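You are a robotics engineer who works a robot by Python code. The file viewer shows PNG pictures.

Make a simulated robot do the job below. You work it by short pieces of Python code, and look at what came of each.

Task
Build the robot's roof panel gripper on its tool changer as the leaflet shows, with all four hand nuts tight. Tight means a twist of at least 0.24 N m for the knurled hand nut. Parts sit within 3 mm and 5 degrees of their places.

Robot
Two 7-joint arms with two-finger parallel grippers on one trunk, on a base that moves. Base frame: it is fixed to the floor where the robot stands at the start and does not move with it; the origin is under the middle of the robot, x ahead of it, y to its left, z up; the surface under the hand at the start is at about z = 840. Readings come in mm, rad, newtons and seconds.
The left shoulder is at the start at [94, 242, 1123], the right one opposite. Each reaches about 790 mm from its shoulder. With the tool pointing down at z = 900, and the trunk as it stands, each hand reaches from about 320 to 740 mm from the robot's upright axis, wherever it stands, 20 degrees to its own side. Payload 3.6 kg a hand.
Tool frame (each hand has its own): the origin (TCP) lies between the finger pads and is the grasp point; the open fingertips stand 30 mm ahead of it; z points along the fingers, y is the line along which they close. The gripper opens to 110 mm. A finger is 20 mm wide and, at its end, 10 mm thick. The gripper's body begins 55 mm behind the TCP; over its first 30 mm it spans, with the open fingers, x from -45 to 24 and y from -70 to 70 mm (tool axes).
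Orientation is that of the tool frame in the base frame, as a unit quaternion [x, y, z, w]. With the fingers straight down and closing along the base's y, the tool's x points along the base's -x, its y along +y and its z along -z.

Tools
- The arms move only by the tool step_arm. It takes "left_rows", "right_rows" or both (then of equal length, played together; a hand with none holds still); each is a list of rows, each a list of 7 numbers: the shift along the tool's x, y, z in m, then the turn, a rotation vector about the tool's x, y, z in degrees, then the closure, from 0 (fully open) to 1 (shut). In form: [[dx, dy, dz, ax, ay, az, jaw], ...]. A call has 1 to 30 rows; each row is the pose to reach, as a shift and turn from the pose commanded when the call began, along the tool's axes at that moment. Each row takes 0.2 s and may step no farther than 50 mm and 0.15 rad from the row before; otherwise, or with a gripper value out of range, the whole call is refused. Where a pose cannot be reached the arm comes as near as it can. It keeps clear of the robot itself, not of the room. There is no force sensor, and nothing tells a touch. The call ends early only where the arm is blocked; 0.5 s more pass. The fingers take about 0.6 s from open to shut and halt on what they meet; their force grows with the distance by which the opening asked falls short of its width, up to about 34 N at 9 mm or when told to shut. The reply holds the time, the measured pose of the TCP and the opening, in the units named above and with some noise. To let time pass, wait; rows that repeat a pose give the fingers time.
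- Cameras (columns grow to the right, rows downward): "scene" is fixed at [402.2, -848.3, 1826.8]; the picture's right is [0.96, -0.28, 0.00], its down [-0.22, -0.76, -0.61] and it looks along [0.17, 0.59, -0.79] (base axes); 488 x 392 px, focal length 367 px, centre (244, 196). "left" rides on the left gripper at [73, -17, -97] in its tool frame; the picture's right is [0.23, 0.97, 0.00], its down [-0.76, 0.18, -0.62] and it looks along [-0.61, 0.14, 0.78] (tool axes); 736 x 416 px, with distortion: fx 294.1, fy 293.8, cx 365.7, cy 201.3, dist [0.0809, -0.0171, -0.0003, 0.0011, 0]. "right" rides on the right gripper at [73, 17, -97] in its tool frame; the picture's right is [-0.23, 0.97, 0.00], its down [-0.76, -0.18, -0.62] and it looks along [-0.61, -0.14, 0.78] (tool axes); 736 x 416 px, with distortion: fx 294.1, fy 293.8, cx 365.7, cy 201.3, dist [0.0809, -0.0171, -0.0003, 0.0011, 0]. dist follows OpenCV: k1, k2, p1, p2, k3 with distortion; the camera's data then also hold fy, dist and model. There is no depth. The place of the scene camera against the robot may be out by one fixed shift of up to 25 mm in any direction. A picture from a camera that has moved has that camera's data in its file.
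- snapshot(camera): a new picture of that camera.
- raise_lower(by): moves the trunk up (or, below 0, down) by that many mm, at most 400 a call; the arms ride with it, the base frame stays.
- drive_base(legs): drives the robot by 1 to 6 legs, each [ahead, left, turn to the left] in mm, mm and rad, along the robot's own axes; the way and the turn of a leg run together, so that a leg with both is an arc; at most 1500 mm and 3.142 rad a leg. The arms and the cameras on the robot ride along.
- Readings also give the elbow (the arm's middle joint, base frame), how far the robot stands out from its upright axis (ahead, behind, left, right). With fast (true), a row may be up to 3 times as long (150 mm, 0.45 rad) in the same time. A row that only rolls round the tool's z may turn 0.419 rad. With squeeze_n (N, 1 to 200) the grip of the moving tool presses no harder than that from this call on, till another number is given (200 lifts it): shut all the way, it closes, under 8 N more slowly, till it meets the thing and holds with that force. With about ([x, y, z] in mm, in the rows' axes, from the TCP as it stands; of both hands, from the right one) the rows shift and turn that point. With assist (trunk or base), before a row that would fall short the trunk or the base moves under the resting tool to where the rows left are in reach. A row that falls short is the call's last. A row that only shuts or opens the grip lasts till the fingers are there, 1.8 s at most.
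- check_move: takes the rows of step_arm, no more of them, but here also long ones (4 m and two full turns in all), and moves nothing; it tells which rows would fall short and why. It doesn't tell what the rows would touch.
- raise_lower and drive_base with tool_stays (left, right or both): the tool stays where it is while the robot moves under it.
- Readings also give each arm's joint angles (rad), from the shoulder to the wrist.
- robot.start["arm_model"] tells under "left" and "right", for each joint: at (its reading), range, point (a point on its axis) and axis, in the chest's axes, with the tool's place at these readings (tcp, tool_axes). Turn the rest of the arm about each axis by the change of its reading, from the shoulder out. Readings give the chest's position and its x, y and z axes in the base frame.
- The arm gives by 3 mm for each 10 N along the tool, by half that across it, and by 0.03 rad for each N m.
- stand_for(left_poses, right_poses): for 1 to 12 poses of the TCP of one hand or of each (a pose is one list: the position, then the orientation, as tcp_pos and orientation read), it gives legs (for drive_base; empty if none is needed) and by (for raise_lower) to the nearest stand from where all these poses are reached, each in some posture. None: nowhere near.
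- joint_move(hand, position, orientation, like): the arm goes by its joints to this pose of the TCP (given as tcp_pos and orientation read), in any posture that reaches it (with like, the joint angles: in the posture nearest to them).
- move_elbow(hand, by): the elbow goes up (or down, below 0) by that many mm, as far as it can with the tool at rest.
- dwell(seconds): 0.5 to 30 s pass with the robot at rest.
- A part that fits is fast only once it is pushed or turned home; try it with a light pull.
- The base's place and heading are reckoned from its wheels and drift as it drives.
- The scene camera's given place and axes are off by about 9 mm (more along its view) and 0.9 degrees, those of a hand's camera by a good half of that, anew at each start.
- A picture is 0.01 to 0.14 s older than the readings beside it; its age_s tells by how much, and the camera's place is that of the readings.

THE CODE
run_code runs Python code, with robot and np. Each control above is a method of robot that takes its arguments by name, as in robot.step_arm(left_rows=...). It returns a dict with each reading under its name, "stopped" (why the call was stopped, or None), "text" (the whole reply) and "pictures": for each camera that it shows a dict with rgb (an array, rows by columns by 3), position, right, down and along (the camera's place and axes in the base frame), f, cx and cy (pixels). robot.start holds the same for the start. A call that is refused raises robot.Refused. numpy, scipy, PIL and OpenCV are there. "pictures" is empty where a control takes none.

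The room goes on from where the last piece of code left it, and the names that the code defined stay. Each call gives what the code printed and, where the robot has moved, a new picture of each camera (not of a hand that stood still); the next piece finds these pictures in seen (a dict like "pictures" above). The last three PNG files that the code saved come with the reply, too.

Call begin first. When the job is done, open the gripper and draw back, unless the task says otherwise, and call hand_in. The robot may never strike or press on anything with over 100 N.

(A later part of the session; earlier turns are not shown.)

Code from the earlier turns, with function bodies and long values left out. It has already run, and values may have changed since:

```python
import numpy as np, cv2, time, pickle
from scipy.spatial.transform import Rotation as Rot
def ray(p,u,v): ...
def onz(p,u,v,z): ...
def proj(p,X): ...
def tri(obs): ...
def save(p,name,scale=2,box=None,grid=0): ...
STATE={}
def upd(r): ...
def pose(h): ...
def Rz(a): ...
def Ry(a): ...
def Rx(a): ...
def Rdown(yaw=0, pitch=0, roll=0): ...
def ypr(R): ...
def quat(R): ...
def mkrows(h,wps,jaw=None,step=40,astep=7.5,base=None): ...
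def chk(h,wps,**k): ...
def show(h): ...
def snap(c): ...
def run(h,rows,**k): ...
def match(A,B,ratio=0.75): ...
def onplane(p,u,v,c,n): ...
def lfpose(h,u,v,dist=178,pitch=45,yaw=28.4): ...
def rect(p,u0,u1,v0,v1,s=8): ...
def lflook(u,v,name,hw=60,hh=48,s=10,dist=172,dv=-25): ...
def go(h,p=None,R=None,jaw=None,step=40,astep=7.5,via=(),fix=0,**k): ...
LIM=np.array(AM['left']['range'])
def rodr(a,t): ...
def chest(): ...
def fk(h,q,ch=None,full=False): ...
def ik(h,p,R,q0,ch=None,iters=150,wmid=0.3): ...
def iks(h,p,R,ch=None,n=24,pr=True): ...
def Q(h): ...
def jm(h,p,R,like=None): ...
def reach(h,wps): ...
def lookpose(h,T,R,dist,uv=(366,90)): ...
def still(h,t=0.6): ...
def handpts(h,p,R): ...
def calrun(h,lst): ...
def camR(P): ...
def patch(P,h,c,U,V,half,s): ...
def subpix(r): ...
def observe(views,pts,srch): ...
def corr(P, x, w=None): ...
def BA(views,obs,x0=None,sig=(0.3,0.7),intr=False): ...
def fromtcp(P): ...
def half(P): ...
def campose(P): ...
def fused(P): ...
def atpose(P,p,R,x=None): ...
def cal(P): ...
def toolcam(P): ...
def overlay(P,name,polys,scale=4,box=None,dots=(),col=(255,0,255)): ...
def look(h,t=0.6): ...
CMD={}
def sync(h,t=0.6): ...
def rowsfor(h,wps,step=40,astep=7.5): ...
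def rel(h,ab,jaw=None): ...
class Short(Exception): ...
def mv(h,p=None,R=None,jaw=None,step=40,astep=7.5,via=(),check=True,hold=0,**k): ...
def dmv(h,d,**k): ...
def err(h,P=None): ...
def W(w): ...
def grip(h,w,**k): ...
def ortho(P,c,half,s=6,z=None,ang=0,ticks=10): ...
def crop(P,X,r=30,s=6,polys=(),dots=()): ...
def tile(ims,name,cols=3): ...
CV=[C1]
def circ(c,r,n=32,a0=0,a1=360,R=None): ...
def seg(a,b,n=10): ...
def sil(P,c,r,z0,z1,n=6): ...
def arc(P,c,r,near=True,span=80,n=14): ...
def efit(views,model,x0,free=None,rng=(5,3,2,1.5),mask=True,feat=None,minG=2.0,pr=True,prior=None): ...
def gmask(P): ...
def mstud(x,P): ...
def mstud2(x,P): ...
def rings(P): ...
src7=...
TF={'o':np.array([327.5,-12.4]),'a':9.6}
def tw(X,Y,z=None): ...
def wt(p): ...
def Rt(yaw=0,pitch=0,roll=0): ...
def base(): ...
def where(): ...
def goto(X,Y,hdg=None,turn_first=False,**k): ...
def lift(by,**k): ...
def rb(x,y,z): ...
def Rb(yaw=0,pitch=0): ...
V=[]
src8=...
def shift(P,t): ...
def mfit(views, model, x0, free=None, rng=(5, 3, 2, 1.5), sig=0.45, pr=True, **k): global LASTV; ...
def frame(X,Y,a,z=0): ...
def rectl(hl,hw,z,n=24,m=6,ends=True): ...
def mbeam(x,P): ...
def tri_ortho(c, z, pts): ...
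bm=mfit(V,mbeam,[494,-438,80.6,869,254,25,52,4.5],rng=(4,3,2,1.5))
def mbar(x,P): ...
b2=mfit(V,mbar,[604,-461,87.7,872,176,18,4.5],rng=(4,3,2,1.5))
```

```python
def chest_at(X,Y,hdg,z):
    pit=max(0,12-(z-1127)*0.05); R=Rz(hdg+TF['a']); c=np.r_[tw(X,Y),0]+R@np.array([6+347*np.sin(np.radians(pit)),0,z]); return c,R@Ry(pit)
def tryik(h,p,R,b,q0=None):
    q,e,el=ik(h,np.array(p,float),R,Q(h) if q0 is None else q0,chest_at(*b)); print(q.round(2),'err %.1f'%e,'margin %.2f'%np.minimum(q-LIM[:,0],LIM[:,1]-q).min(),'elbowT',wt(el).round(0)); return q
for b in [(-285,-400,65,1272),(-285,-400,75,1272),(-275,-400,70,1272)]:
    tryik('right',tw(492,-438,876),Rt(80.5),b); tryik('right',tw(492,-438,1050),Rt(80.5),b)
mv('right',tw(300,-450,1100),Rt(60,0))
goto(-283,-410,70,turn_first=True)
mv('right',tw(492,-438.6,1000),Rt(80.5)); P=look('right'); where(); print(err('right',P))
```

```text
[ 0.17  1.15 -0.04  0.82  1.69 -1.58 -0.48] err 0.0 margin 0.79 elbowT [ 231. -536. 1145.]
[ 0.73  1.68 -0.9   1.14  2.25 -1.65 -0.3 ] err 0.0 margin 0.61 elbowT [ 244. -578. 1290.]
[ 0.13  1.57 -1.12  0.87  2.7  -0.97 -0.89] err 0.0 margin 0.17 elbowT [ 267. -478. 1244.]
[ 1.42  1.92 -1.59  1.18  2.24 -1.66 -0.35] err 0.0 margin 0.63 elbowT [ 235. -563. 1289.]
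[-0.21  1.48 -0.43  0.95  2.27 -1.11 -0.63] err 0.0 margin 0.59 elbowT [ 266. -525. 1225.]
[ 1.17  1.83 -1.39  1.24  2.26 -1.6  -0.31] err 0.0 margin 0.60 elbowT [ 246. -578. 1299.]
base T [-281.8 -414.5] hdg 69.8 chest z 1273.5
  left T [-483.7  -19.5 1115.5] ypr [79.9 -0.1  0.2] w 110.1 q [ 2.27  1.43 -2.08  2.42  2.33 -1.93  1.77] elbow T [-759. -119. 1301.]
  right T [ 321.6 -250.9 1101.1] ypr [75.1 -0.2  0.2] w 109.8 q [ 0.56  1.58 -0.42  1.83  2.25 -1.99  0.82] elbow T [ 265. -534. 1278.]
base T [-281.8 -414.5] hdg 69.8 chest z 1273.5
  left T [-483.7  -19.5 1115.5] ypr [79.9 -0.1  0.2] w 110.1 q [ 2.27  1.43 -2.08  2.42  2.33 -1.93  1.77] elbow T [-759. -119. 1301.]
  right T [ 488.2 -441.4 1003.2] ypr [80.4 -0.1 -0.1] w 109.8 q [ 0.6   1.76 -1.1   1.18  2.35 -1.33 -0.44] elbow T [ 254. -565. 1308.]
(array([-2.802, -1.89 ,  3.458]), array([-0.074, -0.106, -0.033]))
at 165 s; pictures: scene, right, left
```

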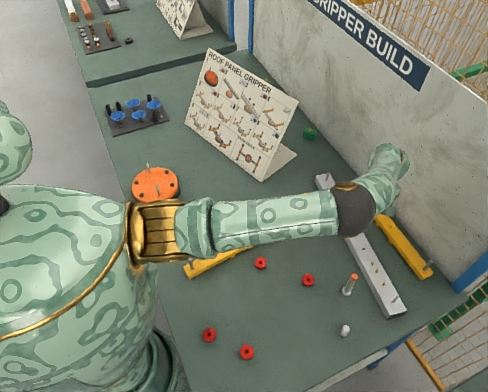

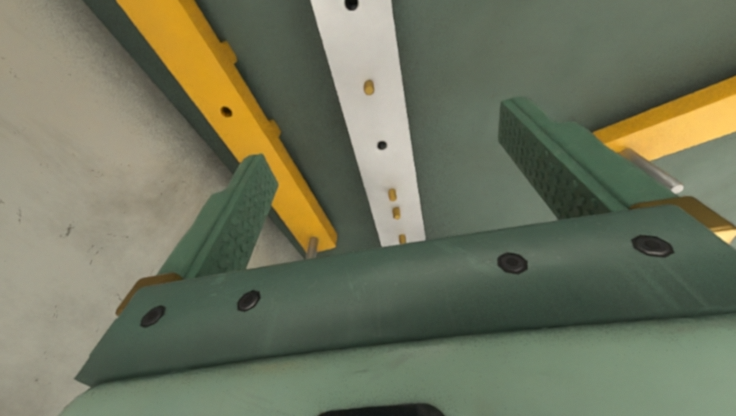

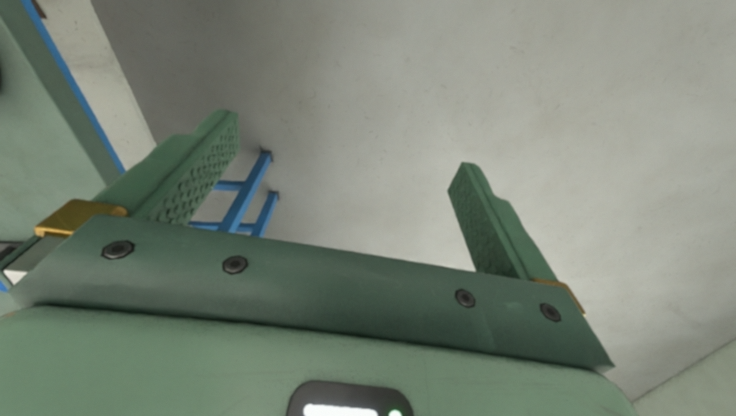

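```python
def fine(h,p,R=None,tol=0.7,n=2,atol=0.25,**k):
    p=np.array(p,float); R=CMD[h][1] if R is None else R
    mv(h,p,R,**k)
    for i in range(n+1):
        P=look(h,0.5); pm,Rm=P['tool']; e=np.linalg.norm(pm-p); ea=np.degrees(Rot.from_matrix(Rm.T@R).magnitude())
        if (e<tol and ea<atol) or i==n: break
        g=1.0 if e>2 else 0.8
        CMD[h]=(p+g*(pm-p),R@Rot.from_rotvec(g*Rot.from_matrix(R.T@Rm).as_rotvec()).as_matrix()); mv(h,p,R,check=False)
    return P
BEAM=[250,25,52,4.2]
bm1=efit([P],mbeam,[492,-438.6,80.5,870.3,*BEAM],free=[0,1,2],rng=(12,8,4,2))
P2=fine('right',tw(bm1[0],bm1[1],935),Rt(bm1[2]),jaw=W(75)); print(err('right',P2))
bm2=efit([P2],mbeam,bm1,free=[0,1,2],rng=(8,4,2)); efit([P2],mbeam,bm2,free=[0,1,2,3,7],rng=(2,2))
overlay(P2,'a.png',mbeam(bm2,P2),2,(150,0,600,280));
```

```text
fit [ 493.36 -437.94   80.54  870.3   250.     25.     52.      4.2 ] n 44 / 92 mad 0.26 px
(array([ 2.252,  0.104, -0.459]), array([0.023, 0.321, 0.05 ]))
fit [ 493.14 -437.66   80.63  870.3   250.     25.     52.      4.2 ] n 42 / 92 mad 0.33 px
fit [ 493.17 -437.5    80.63  869.63  250.     25.     52.      4.29] n 42 / 92 mad 0.21 px
at 169 s; pictures: scene, right, a.png
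```

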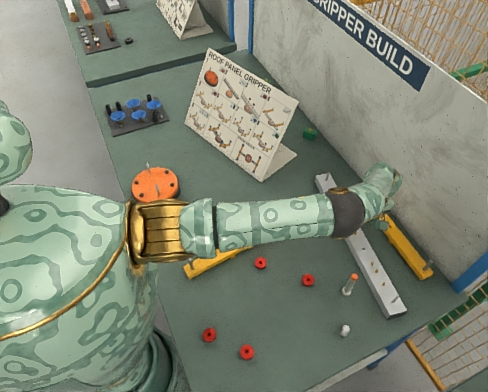

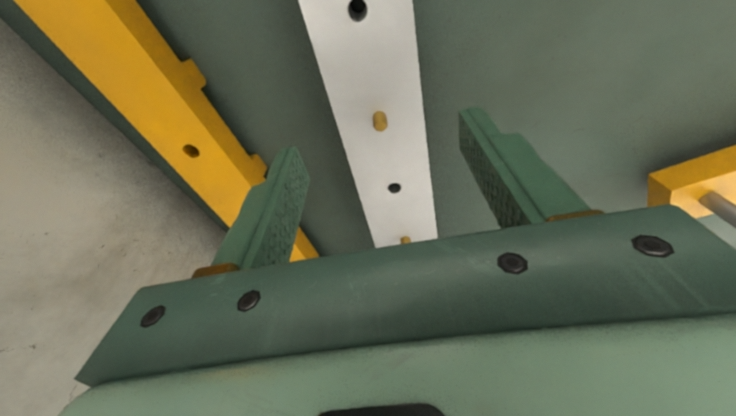

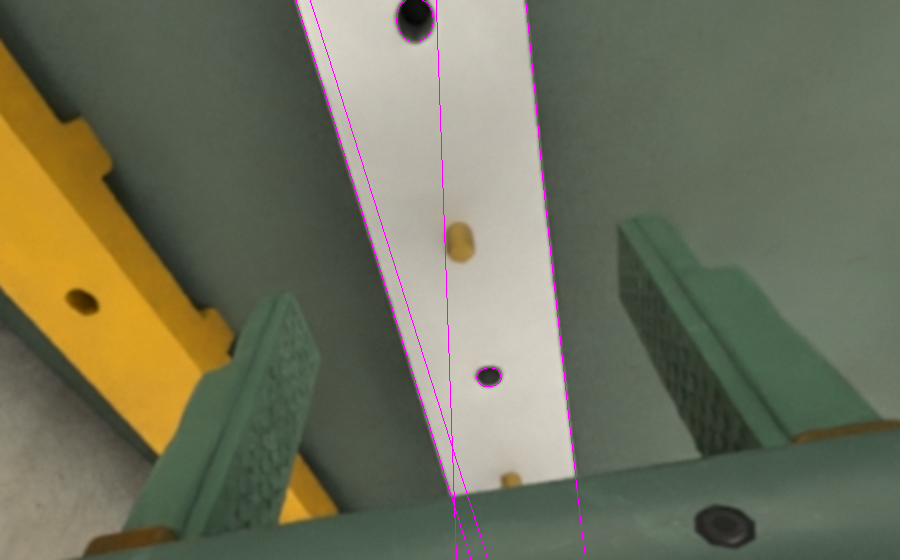

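```python
def mbeamT(x,P):  # beam in the tool frame: x,y,z of top centre, yaw, pitch(about y), roll
    R=Rz(x[3])@Ry(x[4])@Rx(x[5]); o=np.array(x[:3])
    cs=[seg([-60,s*25,0],[62,s*25,0],24) for s in(1,-1)]+[circ([s*52,0,0],4.3,20) for s in(1,-1)]
    return [o+c@R.T for c in cs]
p,R=P2['tool']; xb=np.r_[R.T@(tw(*bm2[:2],870)-p),0,0,0]
c0=CMD['right'][0].copy(); Rc=CMD['right'][1]
log=[]
for d in [(0,0,0),(1,0,0),(2,0,0),(3,0,0),(2,0,0),(1,0,0),(0,0,0),(0,1,0),(0,2,0),(0,3,0),(0,2,0),(0,1,0),(0,0,0),(0,0,2),(0,0,4),(0,0,2),(0,0,0)]:
    mv('right',c0+Rc@np.array(d,float),check=False); t0=STATE['t']; P=look('right',0.5)
    xb=efit([toolcam(P)],mbeamT,xb,free=[0,1,2,3],rng=(8,4,2),pr=False)
    if not log: xb0=xb.copy()
    log.append(1); print(d,'vision',(xb0-xb)[:4].round(2),'read',(Rc.T@(P['tool'][0]-c0)).round(2),(Rc.T@err('right',P)[1]).round(2),STATE['chest position'][2],STATE['t'])
```

```text
(0, 0, 0) vision [0. 0. 0. 0.] read [ 0.   -2.15  0.4 ] [-0.32 -0.02 -0.05] 1273.5 170.1
(1, 0, 0) vision [-0.03 -0.01  0.02  0.01] read [ 0.   -2.16  0.4 ] [-0.32 -0.02 -0.05] 1273.5 170.9
(2, 0, 0) vision [ 1.58 -0.68  0.69  0.02] read [ 1.8  -3.45  1.62] [-0.37  0.05  0.04] 1273.5 172.1
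(3, 0, 0) vision [ 2.41 -1.58  0.59 -0.01] read [ 2.24 -3.64  1.33] [-0.39  0.02 -0.03] 1273.5 173.0
(2, 0, 0) vision [ 1.16 -2.03  0.97 -0.02] read [ 0.91 -3.91  1.28] [-0.4  -0.04 -0.08] 1273.5 174.0
(1, 0, 0) vision [-0.37 -1.53  0.46 -0.01] read [-0.61 -3.65  0.75] [-0.35 -0.06 -0.08] 1273.5 175.0
(0, 0, 0) vision [-1.59 -1.87 -0.13  0.03] read [-1.79 -3.48 -0.01] [-0.41  0.02 -0.07] 1273.5 176.0
(0, 1, 0) vision [-0.98 -0.83  0.21 -0.  ] read [-0.93 -3.19  1.02] [-0.41  0.08  0.07] 1273.5 176.9
(0, 2, 0) vision [-0.4   0.22  0.57  0.02] read [-0.45 -2.31  0.54] [-0.42 -0.04  0.01] 1273.5 177.9
(0, 3, 0) vision [-0.86  1.05 -0.13 -0.01] read [-0.63 -1.09  0.58] [-0.34  0.02  0.08] 1273.5 178.9
(0, 2, 0) vision [-0.86 -0.08  0.36  0.01] read [-0.65 -2.49  0.42] [-0.38 -0.02 -0.02] 1273.5 179.9
(0, 1, 0) vision [-1.08 -0.3  -0.27  0.02] read [-0.7  -1.55  0.26] [-0.41 -0.    0.04] 1273.5 180.8
(0, 0, 0) vision [-1.04 -1.33 -0.79  0.03] read [-1.07 -4.16 -0.82] [-0.34  0.03  0.01] 1273.5 181.7
(0, 0, 2) vision [-1.43 -1.52  1.45  0.01] read [-1.42 -3.56  2.56] [-0.34 -0.03  0.01] 1273.5 182.8
(0, 0, 4) vision [-0.77 -1.4   3.89  0.  ] read [-1.15 -2.91  4.23] [-0.41  0.03 -0.02] 1273.5 183.8
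(0, 0, 2) vision [-1.04 -1.66  2.55  0.  ] read [-0.52 -3.58  2.66] [-0.41 -0.01 -0.06] 1273.5 184.8
(0, 0, 0) vision [-1.5  -1.88  0.04  0.04] read [-1.33 -3.43 -0.82] [-0.37 -0.02 -0.01] 1273.5 185.9
at 186 s; pictures: scene
```

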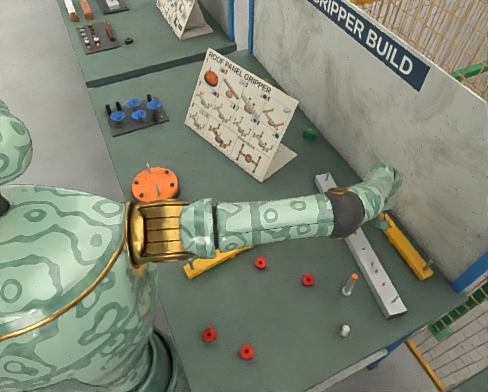

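```python
sync('right')
P=fine('right',tw(493.15,-437.6,877),Rt(80.6),step=15,n=1)
p,R=P['tool']; xb=np.r_[R.T@(tw(*bm2[:2],870)-p),0,0,0]
xb=efit([toolcam(P)],mbeamT,xb,free=[0,1,2,3],rng=(8,4,2))
if abs(xb[0])<2 and abs(xb[1])<2:
    print(grip('right',0)); P=look('right'); xb=efit([toolcam(P)],mbeamT,xb,free=[0,1,2,3],rng=(8,4,2)); print(err('right',P))
    dmv('right',[0,0,25],step=8); P=look('right'); xb=efit([toolcam(P)],mbeamT,xb,rng=(8,4,2)); print(err('right',P),P['w'])
overlay(toolcam(P),'a.png',mbeamT(xb,P),2,(150,0,600,280));
```

```text
fit [-0.57 -0.54  7.37  0.02  0.    0.  ] n 60 / 88 mad 0.19 px
49.7
fit [-0.16  0.04  6.86  0.08  0.    0.  ] n 46 / 88 mad 0.26 px
(array([-0.353, -0.891,  0.293]), array([-0.137,  0.137, -0.055]))
fit [-0.13  0.13  7.04  0.03 -0.16  1.11] n 46 / 88 mad 0.21 px
(array([-0.004,  1.405,  3.429]), array([-0.244,  0.172,  0.053])) 49.7
at 193 s; pictures: scene, right, a.png
```

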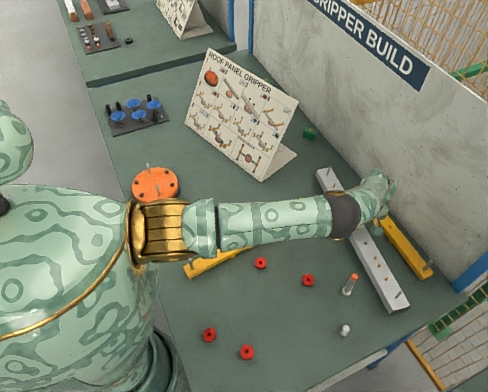

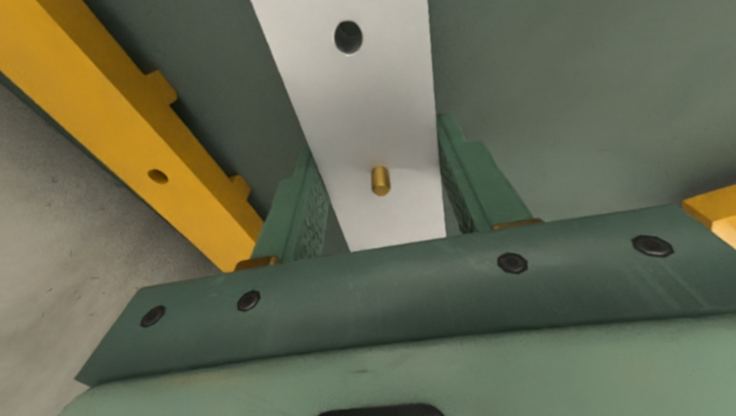

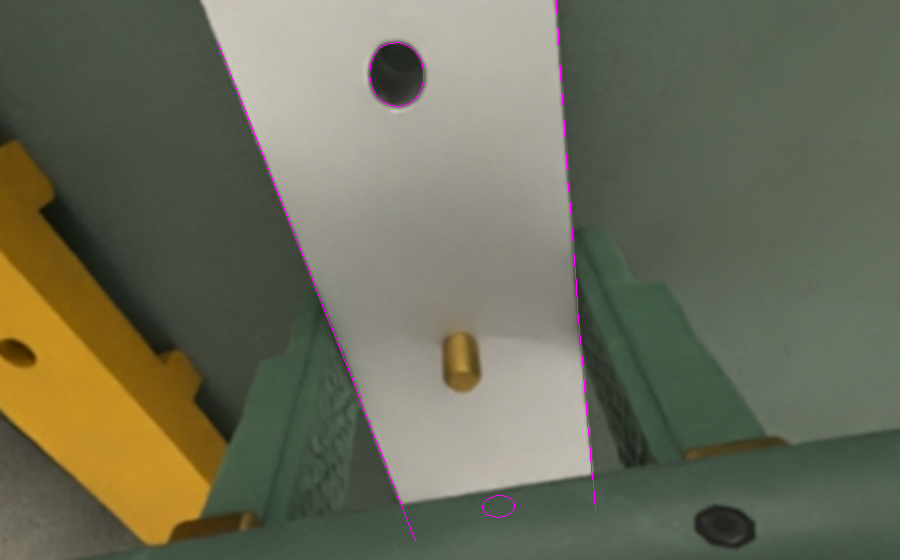

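```python
XB=xb.copy(); XB[5]=0
mv('right',tw(492,-438,1060),step=20)
mv('right',tw(170,-440,1060),Rt(90),step=25)
tryik('right',tw(0,0,970),Rt(90),(-430,130,10,1272)); tryik('right',tw(0,0,910),Rt(90),(-430,130,10,1272))
goto(-450,-414,70)
where()
goto(-430,-310,10,tool_stays='right')
```

```text
Traceback (most recent call last):
  File "code39", line 4, in <module>
    mv('right',tw(170,-440,1060),Rt(90),step=25)
    ~~^^^^^^^^^^^^^^^^^^^^^^^^^^^^^^^^^^^^^^^^^^
Short: right hand would fall short: row 6 (row 6: joint 4 at its end (1 is at the shoulder); short by 37.0 mm and 0.017 rad; the last pose is in reach with the trunk moved by 100.0 mm; with assist the robot looks for a place from which the rows are in reach)
at 195 s; pictures: scene, right
```

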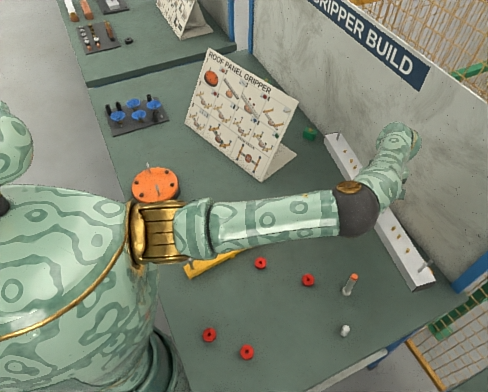

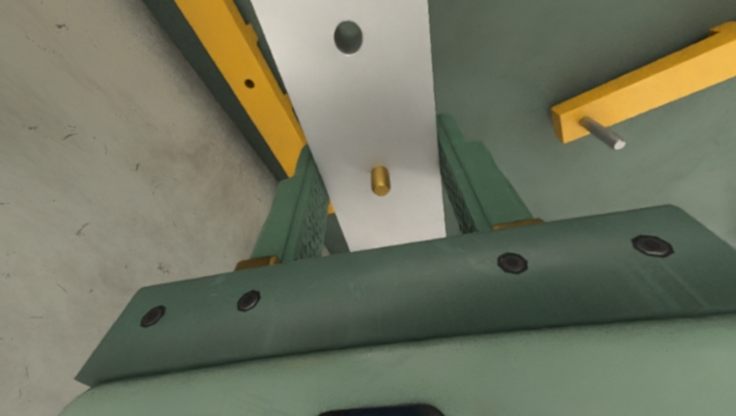

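```python
mv('right',tw(290,-440,1060),Rt(90),step=25)
tryik('right',tw(0,0,970),Rt(90),(-430,130,10,1272)); tryik('right',tw(0,0,910),Rt(90),(-430,130,10,1272))
goto(-540,-414,70)
goto(-430,-310,10,tool_stays='right')
```

```text
[ 1.25  0.85 -1.46  2.03  1.83 -1.83  0.36] err 0.0 margin 0.48 elbowT [ -90. -274. 1185.]
[ 1.03  0.81 -1.36  1.94  1.65 -1.79  0.27] err 0.0 margin 0.58 elbowT [-106. -267. 1138.]
base T [-538.1 -418.6] hdg 70.1 chest z 1271.1
  left T [-739.   -24.  1116.2] ypr [80.1 -0.1  0.2] w 110.1 q [ 2.27  1.43 -2.08  2.42  2.33 -1.93  1.77] elbow T [-1012.  -127.  1295.]
  right T [  34.8 -443.5 1063.5] ypr [90.1 -0.1 -0.2] w 49.7 q [ 0.75  2.3  -1.26  2.2   2.12 -1.08 -0.15] elbow T [ -95. -639. 1420.]
base T [-474.2 -361. ] hdg 70.2 chest z 1270.6
  left T [-679.4   35.4 1115.6] ypr [80.2 -0.1  0.2] w 110.1 q [ 2.27  1.43 -2.08  2.42  2.33 -1.93  1.77] elbow T [-952.  -63. 1299.]
  right T [  35.  -441.8 1064.3] ypr [90.1 -0.1 -0.2] w 49.7 q [ 0.84  2.53 -1.48  2.41  2.01 -0.96 -0.25] elbow T [ -97. -616. 1446.]
at 205 s; pictures: scene, right, left
```

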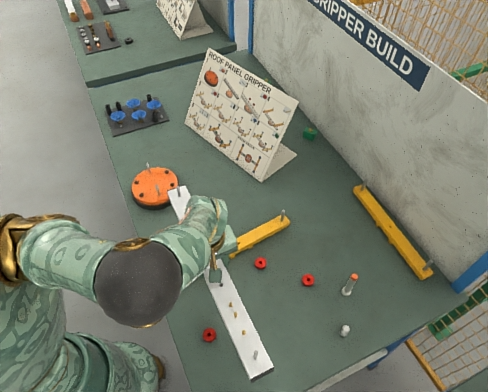

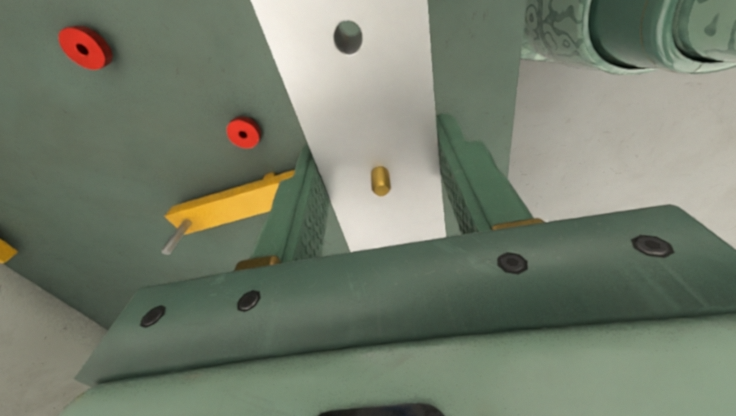

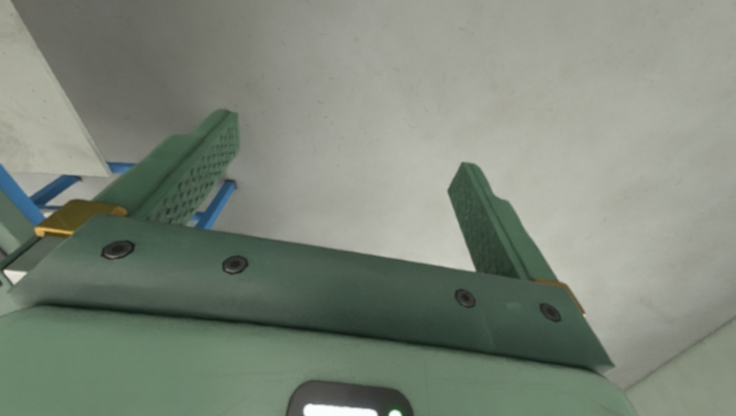

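```python
goto(*wt(base()[0]),10,tool_stays='right')
mv('right',rb(*(Rz(-base()[1])[:2,:2]@(tw(-20,-361-130)-base()[0])),1050),Rt(90),step=25)
goto(-440,130,10)
```

```text
base T [-476.6 -358.1] hdg 48.3 chest z 1273.0
  left T [-520.8   83.6 1116.4] ypr [58.6 -0.   0.2] w 110.1 q [ 2.26  1.43 -2.08  2.42  2.32 -1.92  1.77] elbow T [-810.   85. 1302.]
  right T [  35.2 -443.2 1064.5] ypr [90.1  0.1 -0.2] w 49.7 q [ 0.49  1.95 -0.71  2.3   2.04 -1.34  0.15] elbow T [ -54. -693. 1373.]
base T [-451.  122.] hdg 11.7 chest z 1274.2
  left T [-224.5  499.8 1116.9] ypr [21.7 -0.1  0.1] w 110.1 q [ 2.26  1.43 -2.08  2.42  2.32 -1.92  1.77] elbow T [-452.  679. 1302.]
  right T [-167.5 -260.2 1048.7] ypr [53.2 -0.  -0.3] w 49.7 q [ 0.6   2.15 -1.02  2.51  1.85 -1.08  0.08] elbow T [-362. -386. 1412.]
at 218 s; pictures: scene, right, left
```

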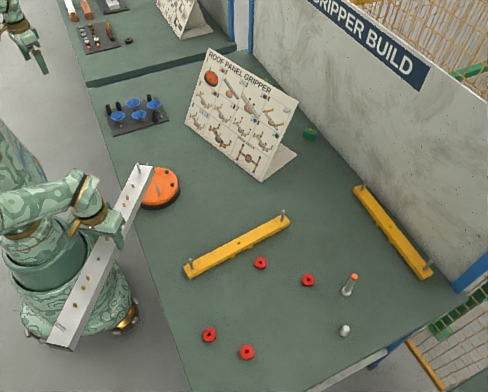

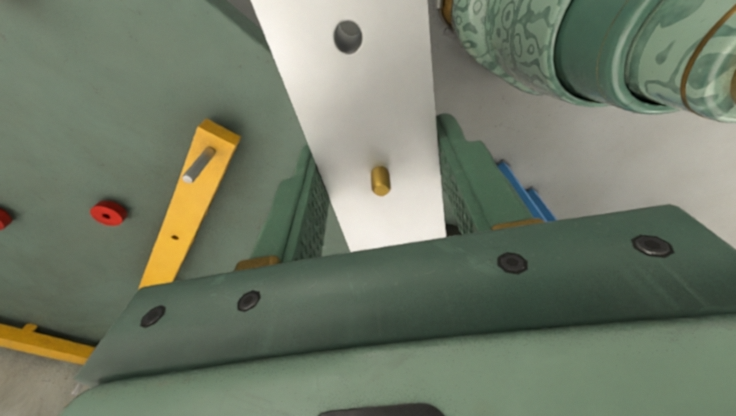

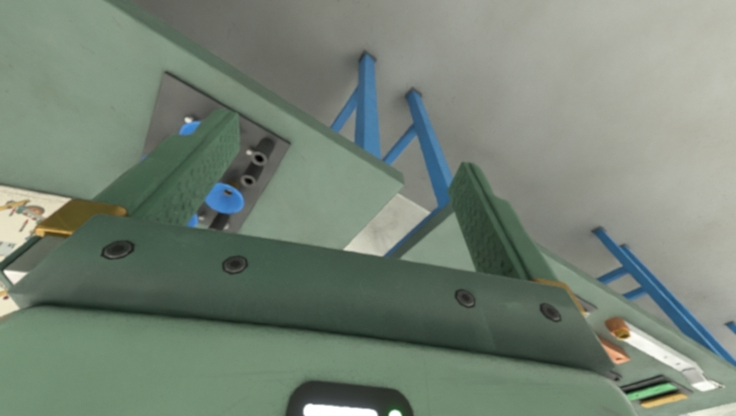

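```python
def mchg(x,P,studs=True,bolts=True):
    # X,Y,ang,ztop,r,zstud,hs,rs,bx,by,zb
    F=frame(x[0],x[1],x[2]); o=[F(circ([0,0,x[3]],x[4],100))]
    if studs: o+=[F(circ([0,s*x[6],x[5]],x[7],16)) for s in(1,-1)]
    return o
def mtop(x,P): return [arc(P,tw(x[0],x[1],x[2]),x[3],near=False,span=100,n=50)]
CH=mfit(CV,mchg,[0,0,0,878,75,929.5,52,3.2],rng=(4,2,1.5))
CVa=LASTV
bl=[]
for u1,v1,u2,v2 in [(353,135,353,183),(421,121,425,170)]:
    X,e=tri([(CVa[0],u1,v1),(CVa[1],u2,v2)]); bl.append(X); print(wt(X),e)
mv('right',tw(55,-10,1010),Rt(90),step=25); P=look('right'); where()
overlay(P,'a.png',mchg(CH,P),2.5,(200,0,700,300));
```

```text
fit [ -0.15  -0.27  -0.23 877.26  75.15 929.42  52.15   2.94] n 754 / 924 mad 0.21 px
  shifts [ 0.5 -1.5  0.5  0.1 -0.8  0.3  0.2  0.1 -0.2  0.   0.1  0.2 -0.4  0.  -0.1 -0.5  0.7 -0.3 -0.1 -0.3 -1.3]
[ 51.02  -30.055 883.948] [0.23145456558880506, 0.23145456558877497]
[ 52.81   30.026 882.004] [0.051521656176474716, 0.0515216561765325]
base T [-451.  122.] hdg 11.7 chest z 1274.2
  left T [-223.5  500.  1115.1] ypr [21.7 -0.1  0.1] w 110.1 q [ 2.26  1.43 -2.08  2.42  2.32 -1.92  1.77] elbow T [-452.  679. 1302.]
  right T [  53.3   -9.5 1009.2] ypr [89.9  0.1  0.4] w 49.7 q [ 0.93  0.64 -0.8   1.76  2.02 -2.48  0.41] elbow T [-116. -228. 1116.]
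at 222 s; pictures: scene, right, a.png
```

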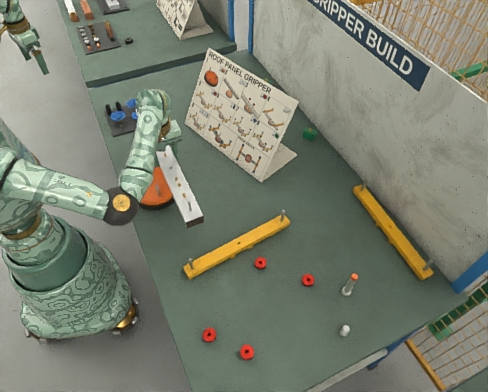

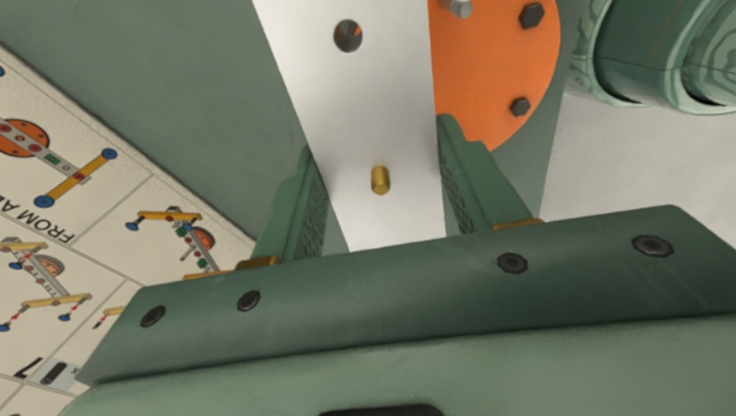

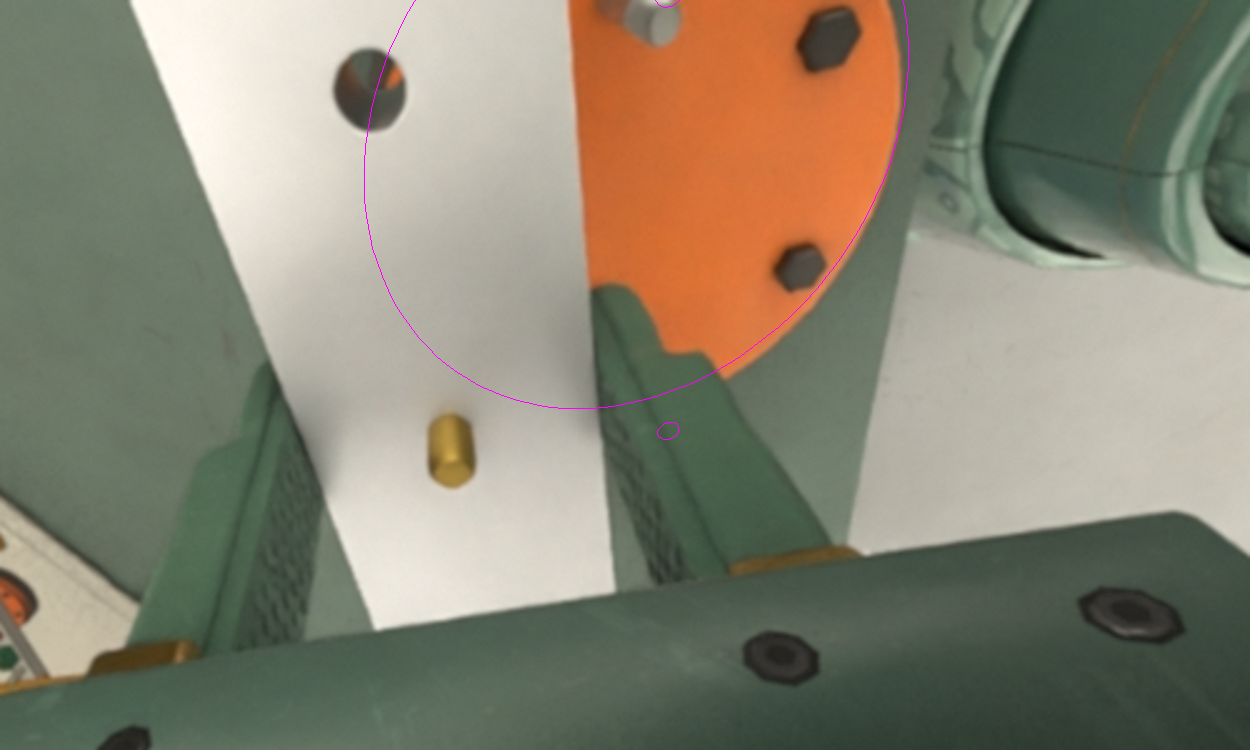

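```python
_gm0=gmask
HELD={'left':[],'right':[]}
def gmask(P):
    m=_gm0(P); T=toolcam(P)
    for pts in P.get('occ',[]):
        cv2.fillConvexPoly(m,cv2.convexHull(np.clip(proj(T,pts),-3000,3000).astype(np.int32)),0)
    return cv2.erode(m,np.ones((3,3)))
def look(h,t=0.6):
    P=cal(still(h,t)); P['occ']=list(HELD[h]); return P
def boxpts(x0,x1,y0,y1,z0,z1): return np.array([[x,y,z] for x in np.linspace(x0,x1,5) for y in(y0,y1) for z in(z0,z1)],float)
def mbolt(x,P):
    F=frame(*CH[:3]); return [F(circ([sx*x[0],sy*x[1],x[2]],x[3],16)) for sx in(1,-1) for sy in(1,-1)]
BO=efit(CVa,mbolt,[52,30,882,5.3],rng=(3,2,2))
def mloc(x,P,studs=True):
    F=frame(x[0],x[1],x[2],x[3]); o=[F(circ([0,0,CH[3]],CH[4],100))]+[F(circ([sx*BO[0],sy*BO[1],BO[2]],BO[3],16)) for sx in(1,-1) for sy in(1,-1)]
    if studs: o+=[F(circ([0,s*52,CH[5]],CH[7],16)) for s in(1,-1)]
    return o
HELD['right']=[boxpts(-90,75,-25.5,25.5,7,37)]
upd(robot.move_elbow(hand='right',by=120)); sync('right')
Ls=[]
for X,Y in [(75,-30),(-85,-30),(-70,-60)]:
    mv('right',tw(X,Y,1010),Rt(90),step=25); Ls.append(look('right'))
where()
x=mfit(Ls,mloc,[1,6,0,0],rng=(10,6,3,2))
tile([overlay(P,None,mloc(x,P),1.5,(150,0,650,280)) for P in LASTV],'a.png',2)
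```

```text
fit [ 52.18  30.13 881.82   7.12] n 392 / 448 mad 0.83 px
base T [-451.  122.] hdg 11.7 chest z 1275.3
  left T [-223.7  499.9 1115.2] ypr [21.7 -0.1  0.1] w 110.1 q [ 2.26  1.43 -2.08  2.42  2.32 -1.92  1.76] elbow T [-452.  679. 1302.]
  right T [ -69.1  -61.2 1009.4] ypr [90.   0.2  0.1] w 49.7 q [ 1.44  1.12 -1.62  2.3   1.89 -1.75  0.36] elbow T [-146. -336. 1239.]
fit [ 0.86  4.24 -0.13  0.36] n 233 / 588 mad 0.29 px
  shifts [ 0.  -0.   0.2 -0.1 -0.  -0.   0.   0.1 -0.2]
at 230 s; pictures: scene, right, a.png
```

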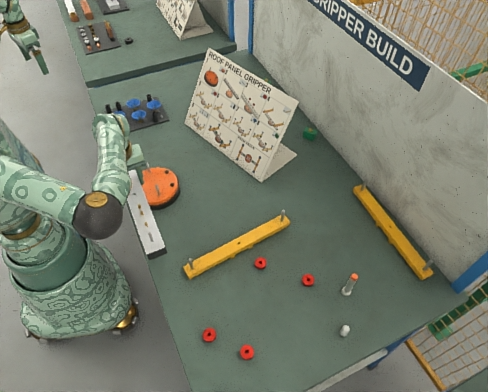

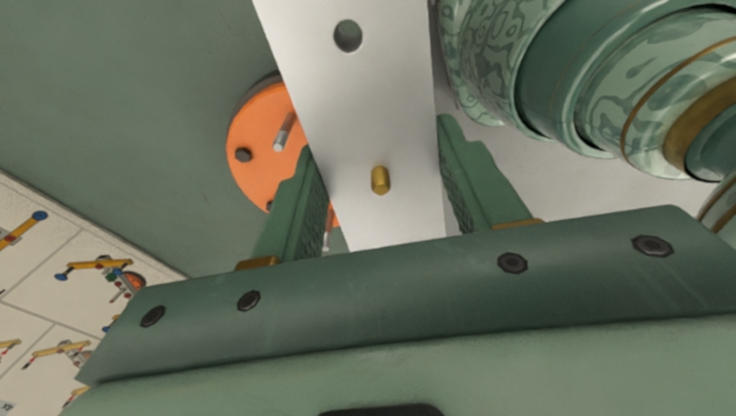

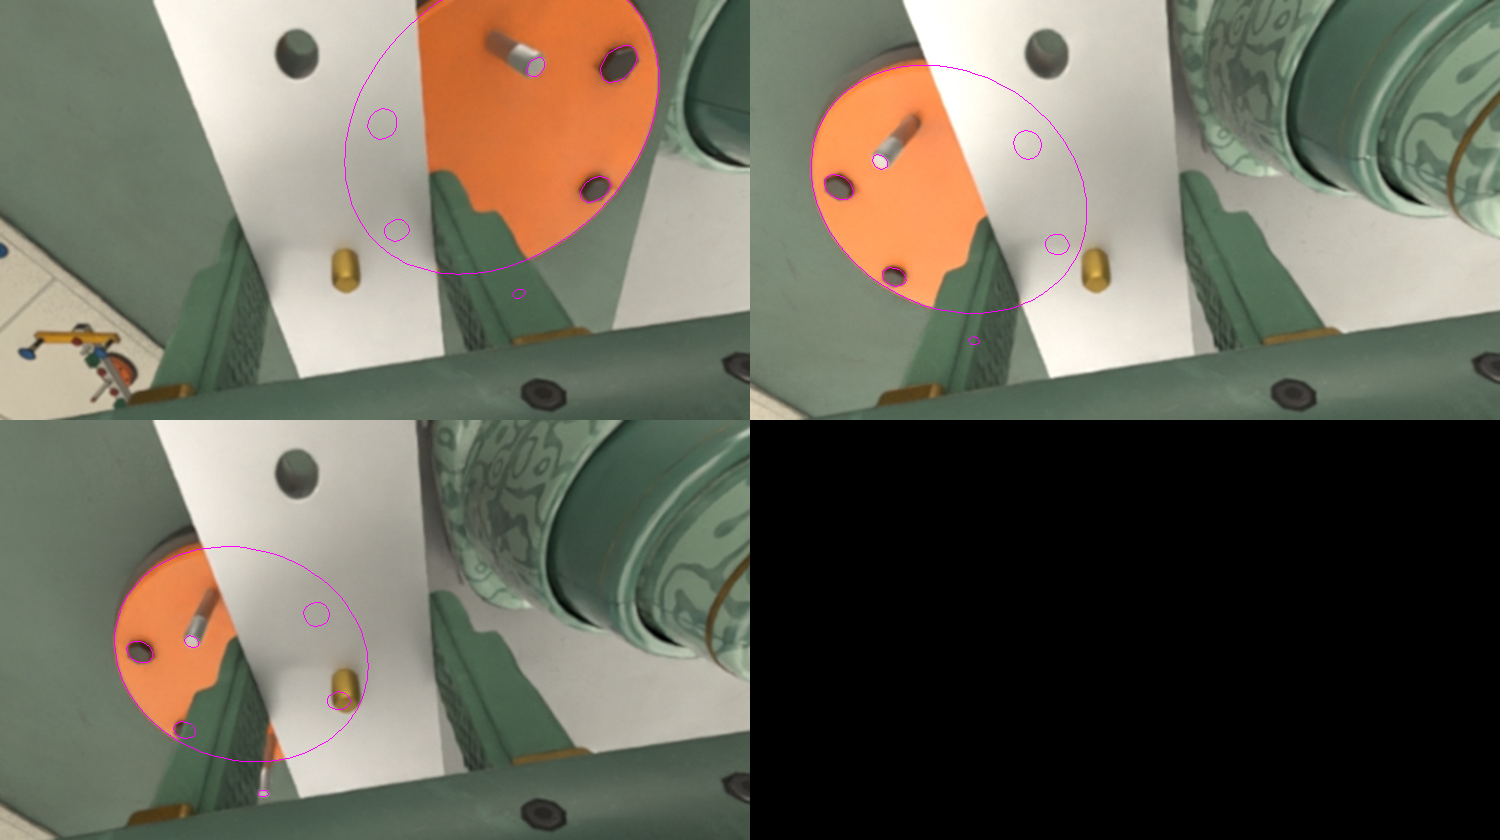

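```python
def settf(x):
    o=tw(x[0],x[1]); TF['o']=o; TF['a']=TF['a']+x[2]; print('TF',TF)
settf(x)
mv('right',tw(0,0,1010),Rt(90),step=25)
P=look('right'); xb=efit([toolcam(P)],mbeamT,XB,free=[0,1,2,3,4],rng=(4,2,2))
P=fine('right',tw(0,0,973),Rt(90),step=15,n=1)
def beam_off(P):
    x=efit([P],lambda x,P:mloc(x,P,False),[0,0,0,0],free=[0,1,2],rng=(5,3,2),pr=True)
    p,R=P['tool']; c=wt(p+R@(XB[:3]+[0,0,30])); a=ypr(R)[0]-TF['a']-90-XB[3]
    return np.array([c[0]-x[0],c[1]-x[1],c[2],a-x[2]]),x
d,x=beam_off(P); print(d,ypr(P['tool'][1]))
overlay(P,'a.png',mloc(x,P),3,(180,0,600,260));
```

```text
TF {'o': array([327.638,  -8.074]), 'a': np.float64(9.469233636267685)}
numpy/_core/fromnumeric.py:3860: RuntimeWarning: Mean of empty slice.
  return _methods._mean(a, axis=axis, dtype=dtype,
numpy/_core/_methods.py:144: RuntimeWarning: invalid value encountered in scalar divide
  ret = ret.dtype.type(ret / rcount)
fit [-0.13  0.13  7.04  0.03 -0.16  0.  ] n 0 / 88 mad nan px
fit [0.78 0.3  0.25 0.  ] n 60 / 164 mad 0.18 px
[ -0.858  -0.646 935.529  -0.211] [99.543  0.053 -0.231]
at 234 s; pictures: scene, right, a.png
```

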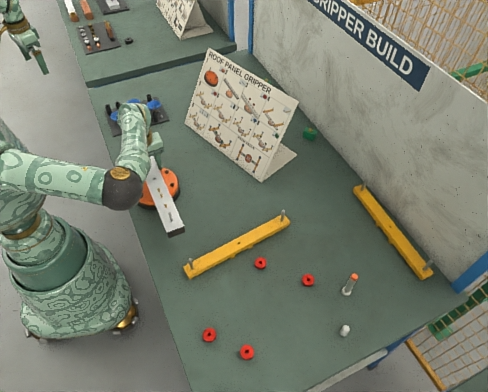

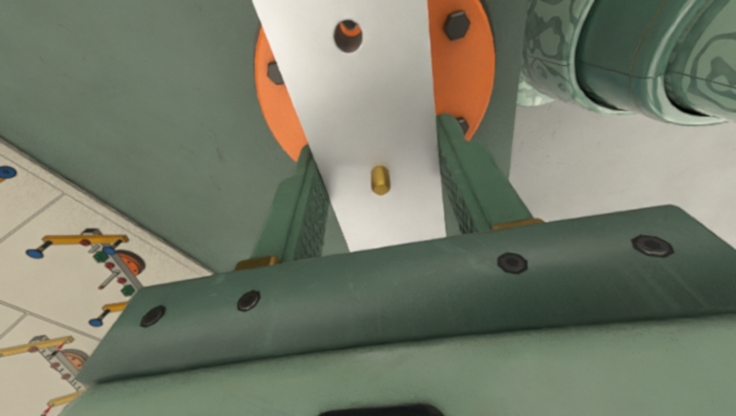

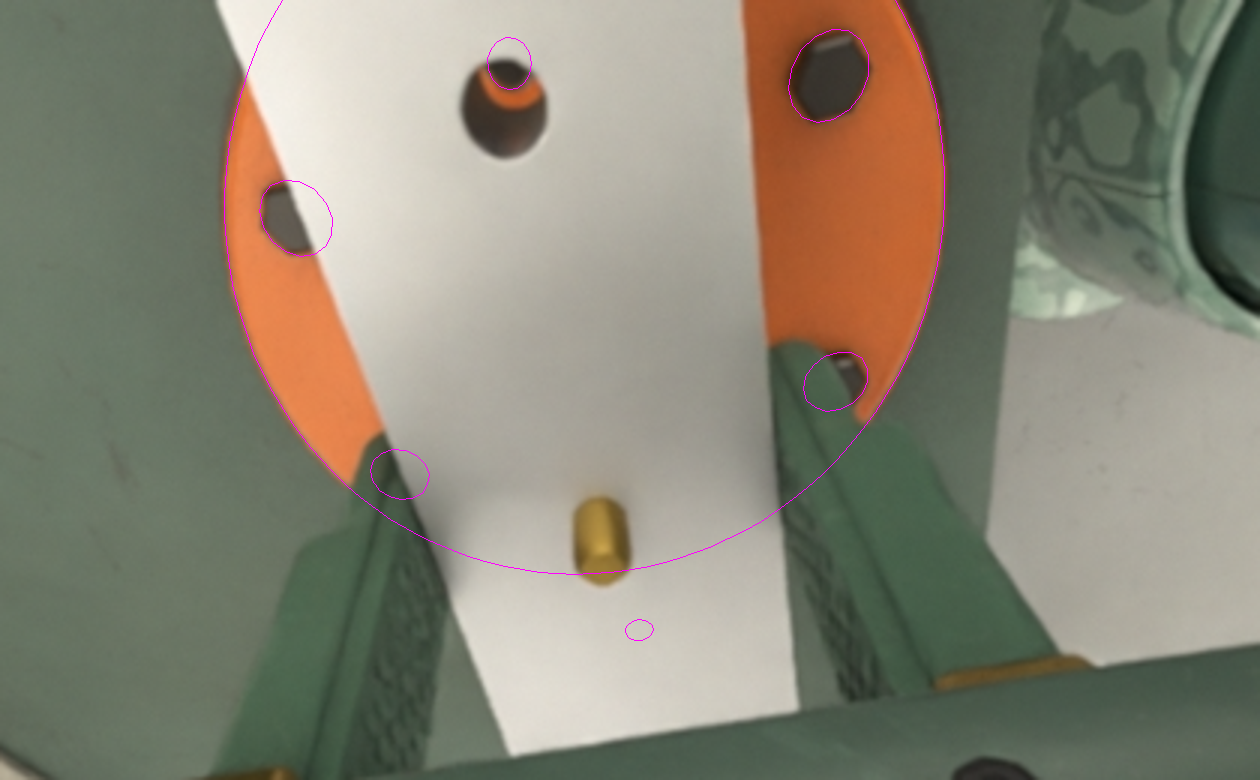

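```python
def tvec(d): return Rz(TF['a'])@np.array(d,float)
def nudge(h,d,da=0,**k): return mv(h,CMD[h][0]+tvec(d),Rz(da)@CMD[h][1],check=False,**k)
nudge('right',[0.8,0.6,-3],0.1); P=look('right'); d,x=beam_off(P); print(d)
if np.hypot(d[0],d[1])>0.6:
    nudge('right',[-d[0],-d[1],0]); P=look('right'); d,x=beam_off(P); print(d)
for i in range(3):
    nudge('right',[0,0,-3]); P=look('right'); d,x=beam_off(P); e=err('right',P); print(d,e)
    if e[0][2]>3: break
overlay(P,'a.png',mloc(x,P),3,(180,0,600,260));
```

```text
fit [-0.23  0.14  0.2   0.  ] n 61 / 164 mad 0.34 px
[  0.137   0.092 933.039  -0.2  ]
fit [-0.33  0.35  0.14  0.  ] n 61 / 164 mad 0.31 px
[  0.235  -0.002 930.25   -0.161] (array([-0.812, -0.329,  0.29 ]), array([-0.267, -0.192, -0.089]))
fit [0.2  1.02 0.13 0.  ] n 60 / 164 mad 0.26 px
[ -0.084  -0.147 927.78   -0.113] (array([-0.679,  0.039,  0.82 ]), array([ 0.022, -0.168, -0.052]))
fit [-0.07  0.24  0.24  0.  ] n 59 / 164 mad 0.33 px
[ -0.249  -0.144 924.75   -0.173] (array([-1.007, -0.738,  0.79 ]), array([-0.062, -0.213, -0.005]))
at 238 s; pictures: scene, right, a.png
```

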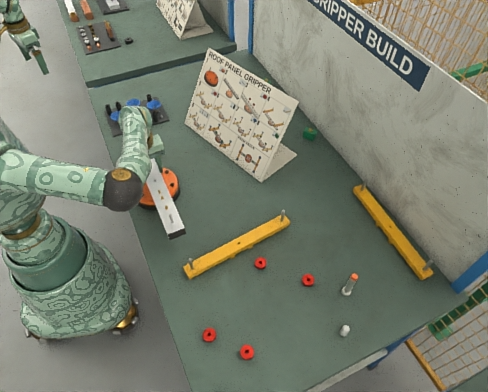

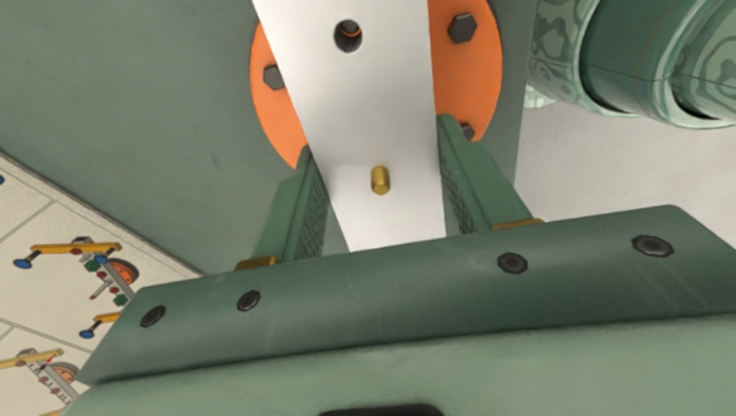

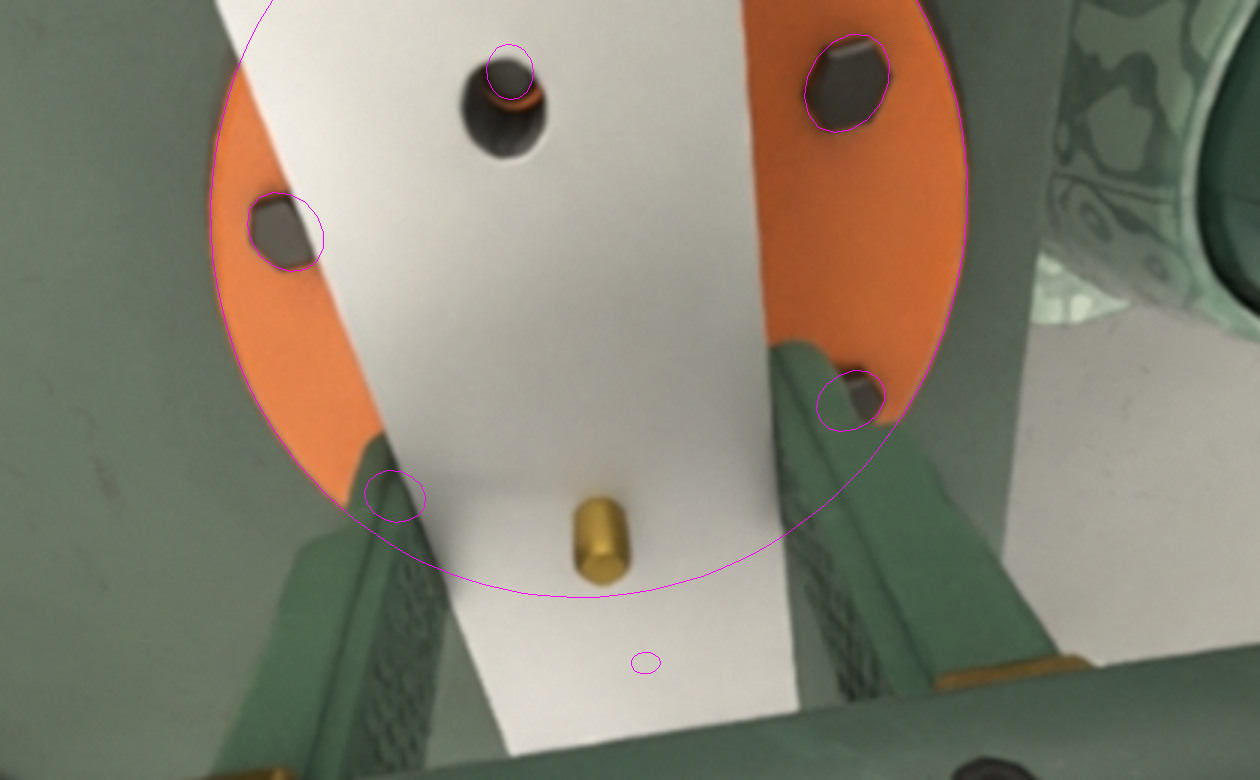

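```python
for i in range(10):
    st_=7 if d[2]>890 else 3
    nudge('right',[0,0,-st_],step=3.5); P=look('right',0.5); p,R=P['tool']; d=wt(p+R@(XB[:3]+[0,0,30])); e=err('right',P)
    xb=efit([dict(toolcam(P),occ=[])],mbeamT,XB,free=[0,1,2,3,4],rng=(3,2),pr=False)
    print(d,e[0],e[1],xb[:5].round(1))
    if e[0][2]>3.2: break
```

```text
[ -0.321  -1.052 916.467] [-0.773 -1.896 -0.493] [-0.032 -0.135 -0.057] [ 0.1  0.   7.   0.1 -0.9]
[ -0.314   0.69  909.055] [-1.076 -0.238 -0.905] [ 0.063 -0.17  -0.045] [ 0.1  0.   7.   0.  -1. ]
[  0.088   0.337 901.951] [-0.632 -0.464 -1.009] [-0.023 -0.187 -0.034] [ 0.1  0.   7.   0.1 -1. ]
[  0.844  -0.298 894.947] [ 0.192 -1.003 -1.013] [ 0.034 -0.228 -0.084] [-0.6  0.   7.   0.  -1.1]
[  1.178   0.508 889.127] [ 0.471 -0.142  0.166] [ 0.017 -0.101 -0.078] [ 0.4  0.   7.1  0.  -1. ]
[  0.317   0.629 885.68 ] [-0.448 -0.19  -0.28 ] [ 0.057 -0.176 -0.069] [-0.1  0.   7.1  0.  -1.1]
[  0.555  -0.867 882.329] [ 0.046 -1.627 -0.632] [ 0.058 -0.158 -0.062] [ 0.2  0.   7.1  0.  -1.1]
[  0.854  -0.933 879.82 ] [ 0.322 -1.405 -0.14 ] [-0.31  -0.203 -0.107] [ 0.1  0.   7.   0.  -0.9]
[  0.351  -0.198 879.636] [-0.242 -0.609  2.675] [-0.548 -0.122  0.085] [ 0.1  0.   7.1  0.  -0.6]
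[  0.627  -0.82  879.586] [ 0.1   -1.394  5.626] [-0.213 -0.172  0.082] [ 0.1  0.   7.1  0.1 -0.2]
at 249 s; pictures: scene, right
```

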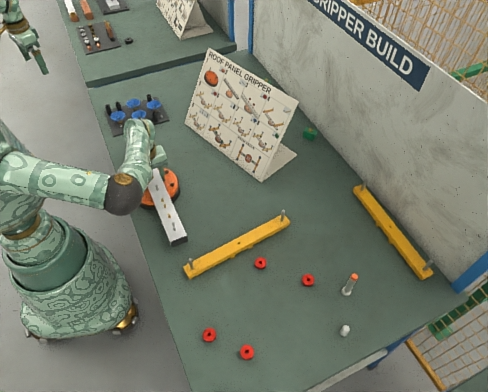

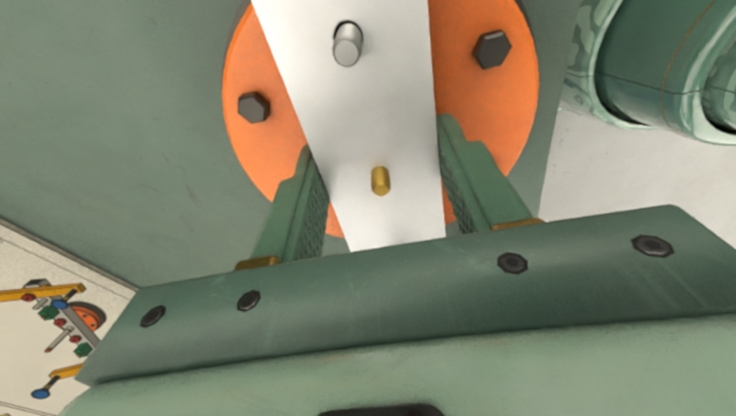

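```python
nudge('right',[0,0,4]); grip('right',72); HELD['right']=[]
nudge('right',[0,0,70],step=20)
mv('right',tw(0,-25,1010),Rt(90),jaw=0); A=[look('right')]
mv('right',tw(-30,0,1000),Rt(10)); A.append(look('right'))
mv('right',tw(-30,-140,1000),Rt(10)); A.append(look('right')); where()
def masm(x,P):
    F=frame(x[0],x[1],x[2],x[3]); 
    return [F(seg([s*25,-245,910],[s*25,245,910],60)) for s in(1,-1)]+[F(circ([0,s*52,x[4]],3,16)) for s in(1,-1)]+[F(circ([0,-x[5],x[6]],3,16))]+[F(circ([0,0,CH[3]],CH[4],24,a,a+110)) for a in(-55,125)]
x=mfit(A,masm,[0,0,0,0,930,220,952],free=[0,1,2,3,4],rng=(4,3,2))
tile([overlay(P,None,masm(x,P),1.5,(0,0,736,260)) for P in LASTV[1:]],'a.png',1)
```

```text
base T [-452.1  116.7] hdg 11.8 chest z 1272.3
  left T [-225.9  495.4 1115.5] ypr [21.9 -0.1  0. ] w 110.1 q [ 2.27  1.43 -2.08  2.42  2.33 -1.93  1.77] elbow T [-455.  673. 1299.]
  right T [ -33.9 -142.2 1004.7] ypr [ 9.9  0.2 -0.2] w 110.2 q [ 1.55  1.31 -1.74  2.17  1.89 -1.64  1.4 ] elbow T [-190. -377. 1255.]
fit [  0.39   0.24   0.     0.6  929.35 220.   952.  ] n 415 / 648 mad 0.30 px
  shifts [ 0.1  0.6  0.1  0.2  0.  -0.7 -0.2 -0.5  0.2]
at 258 s; pictures: scene, right, a.png
```

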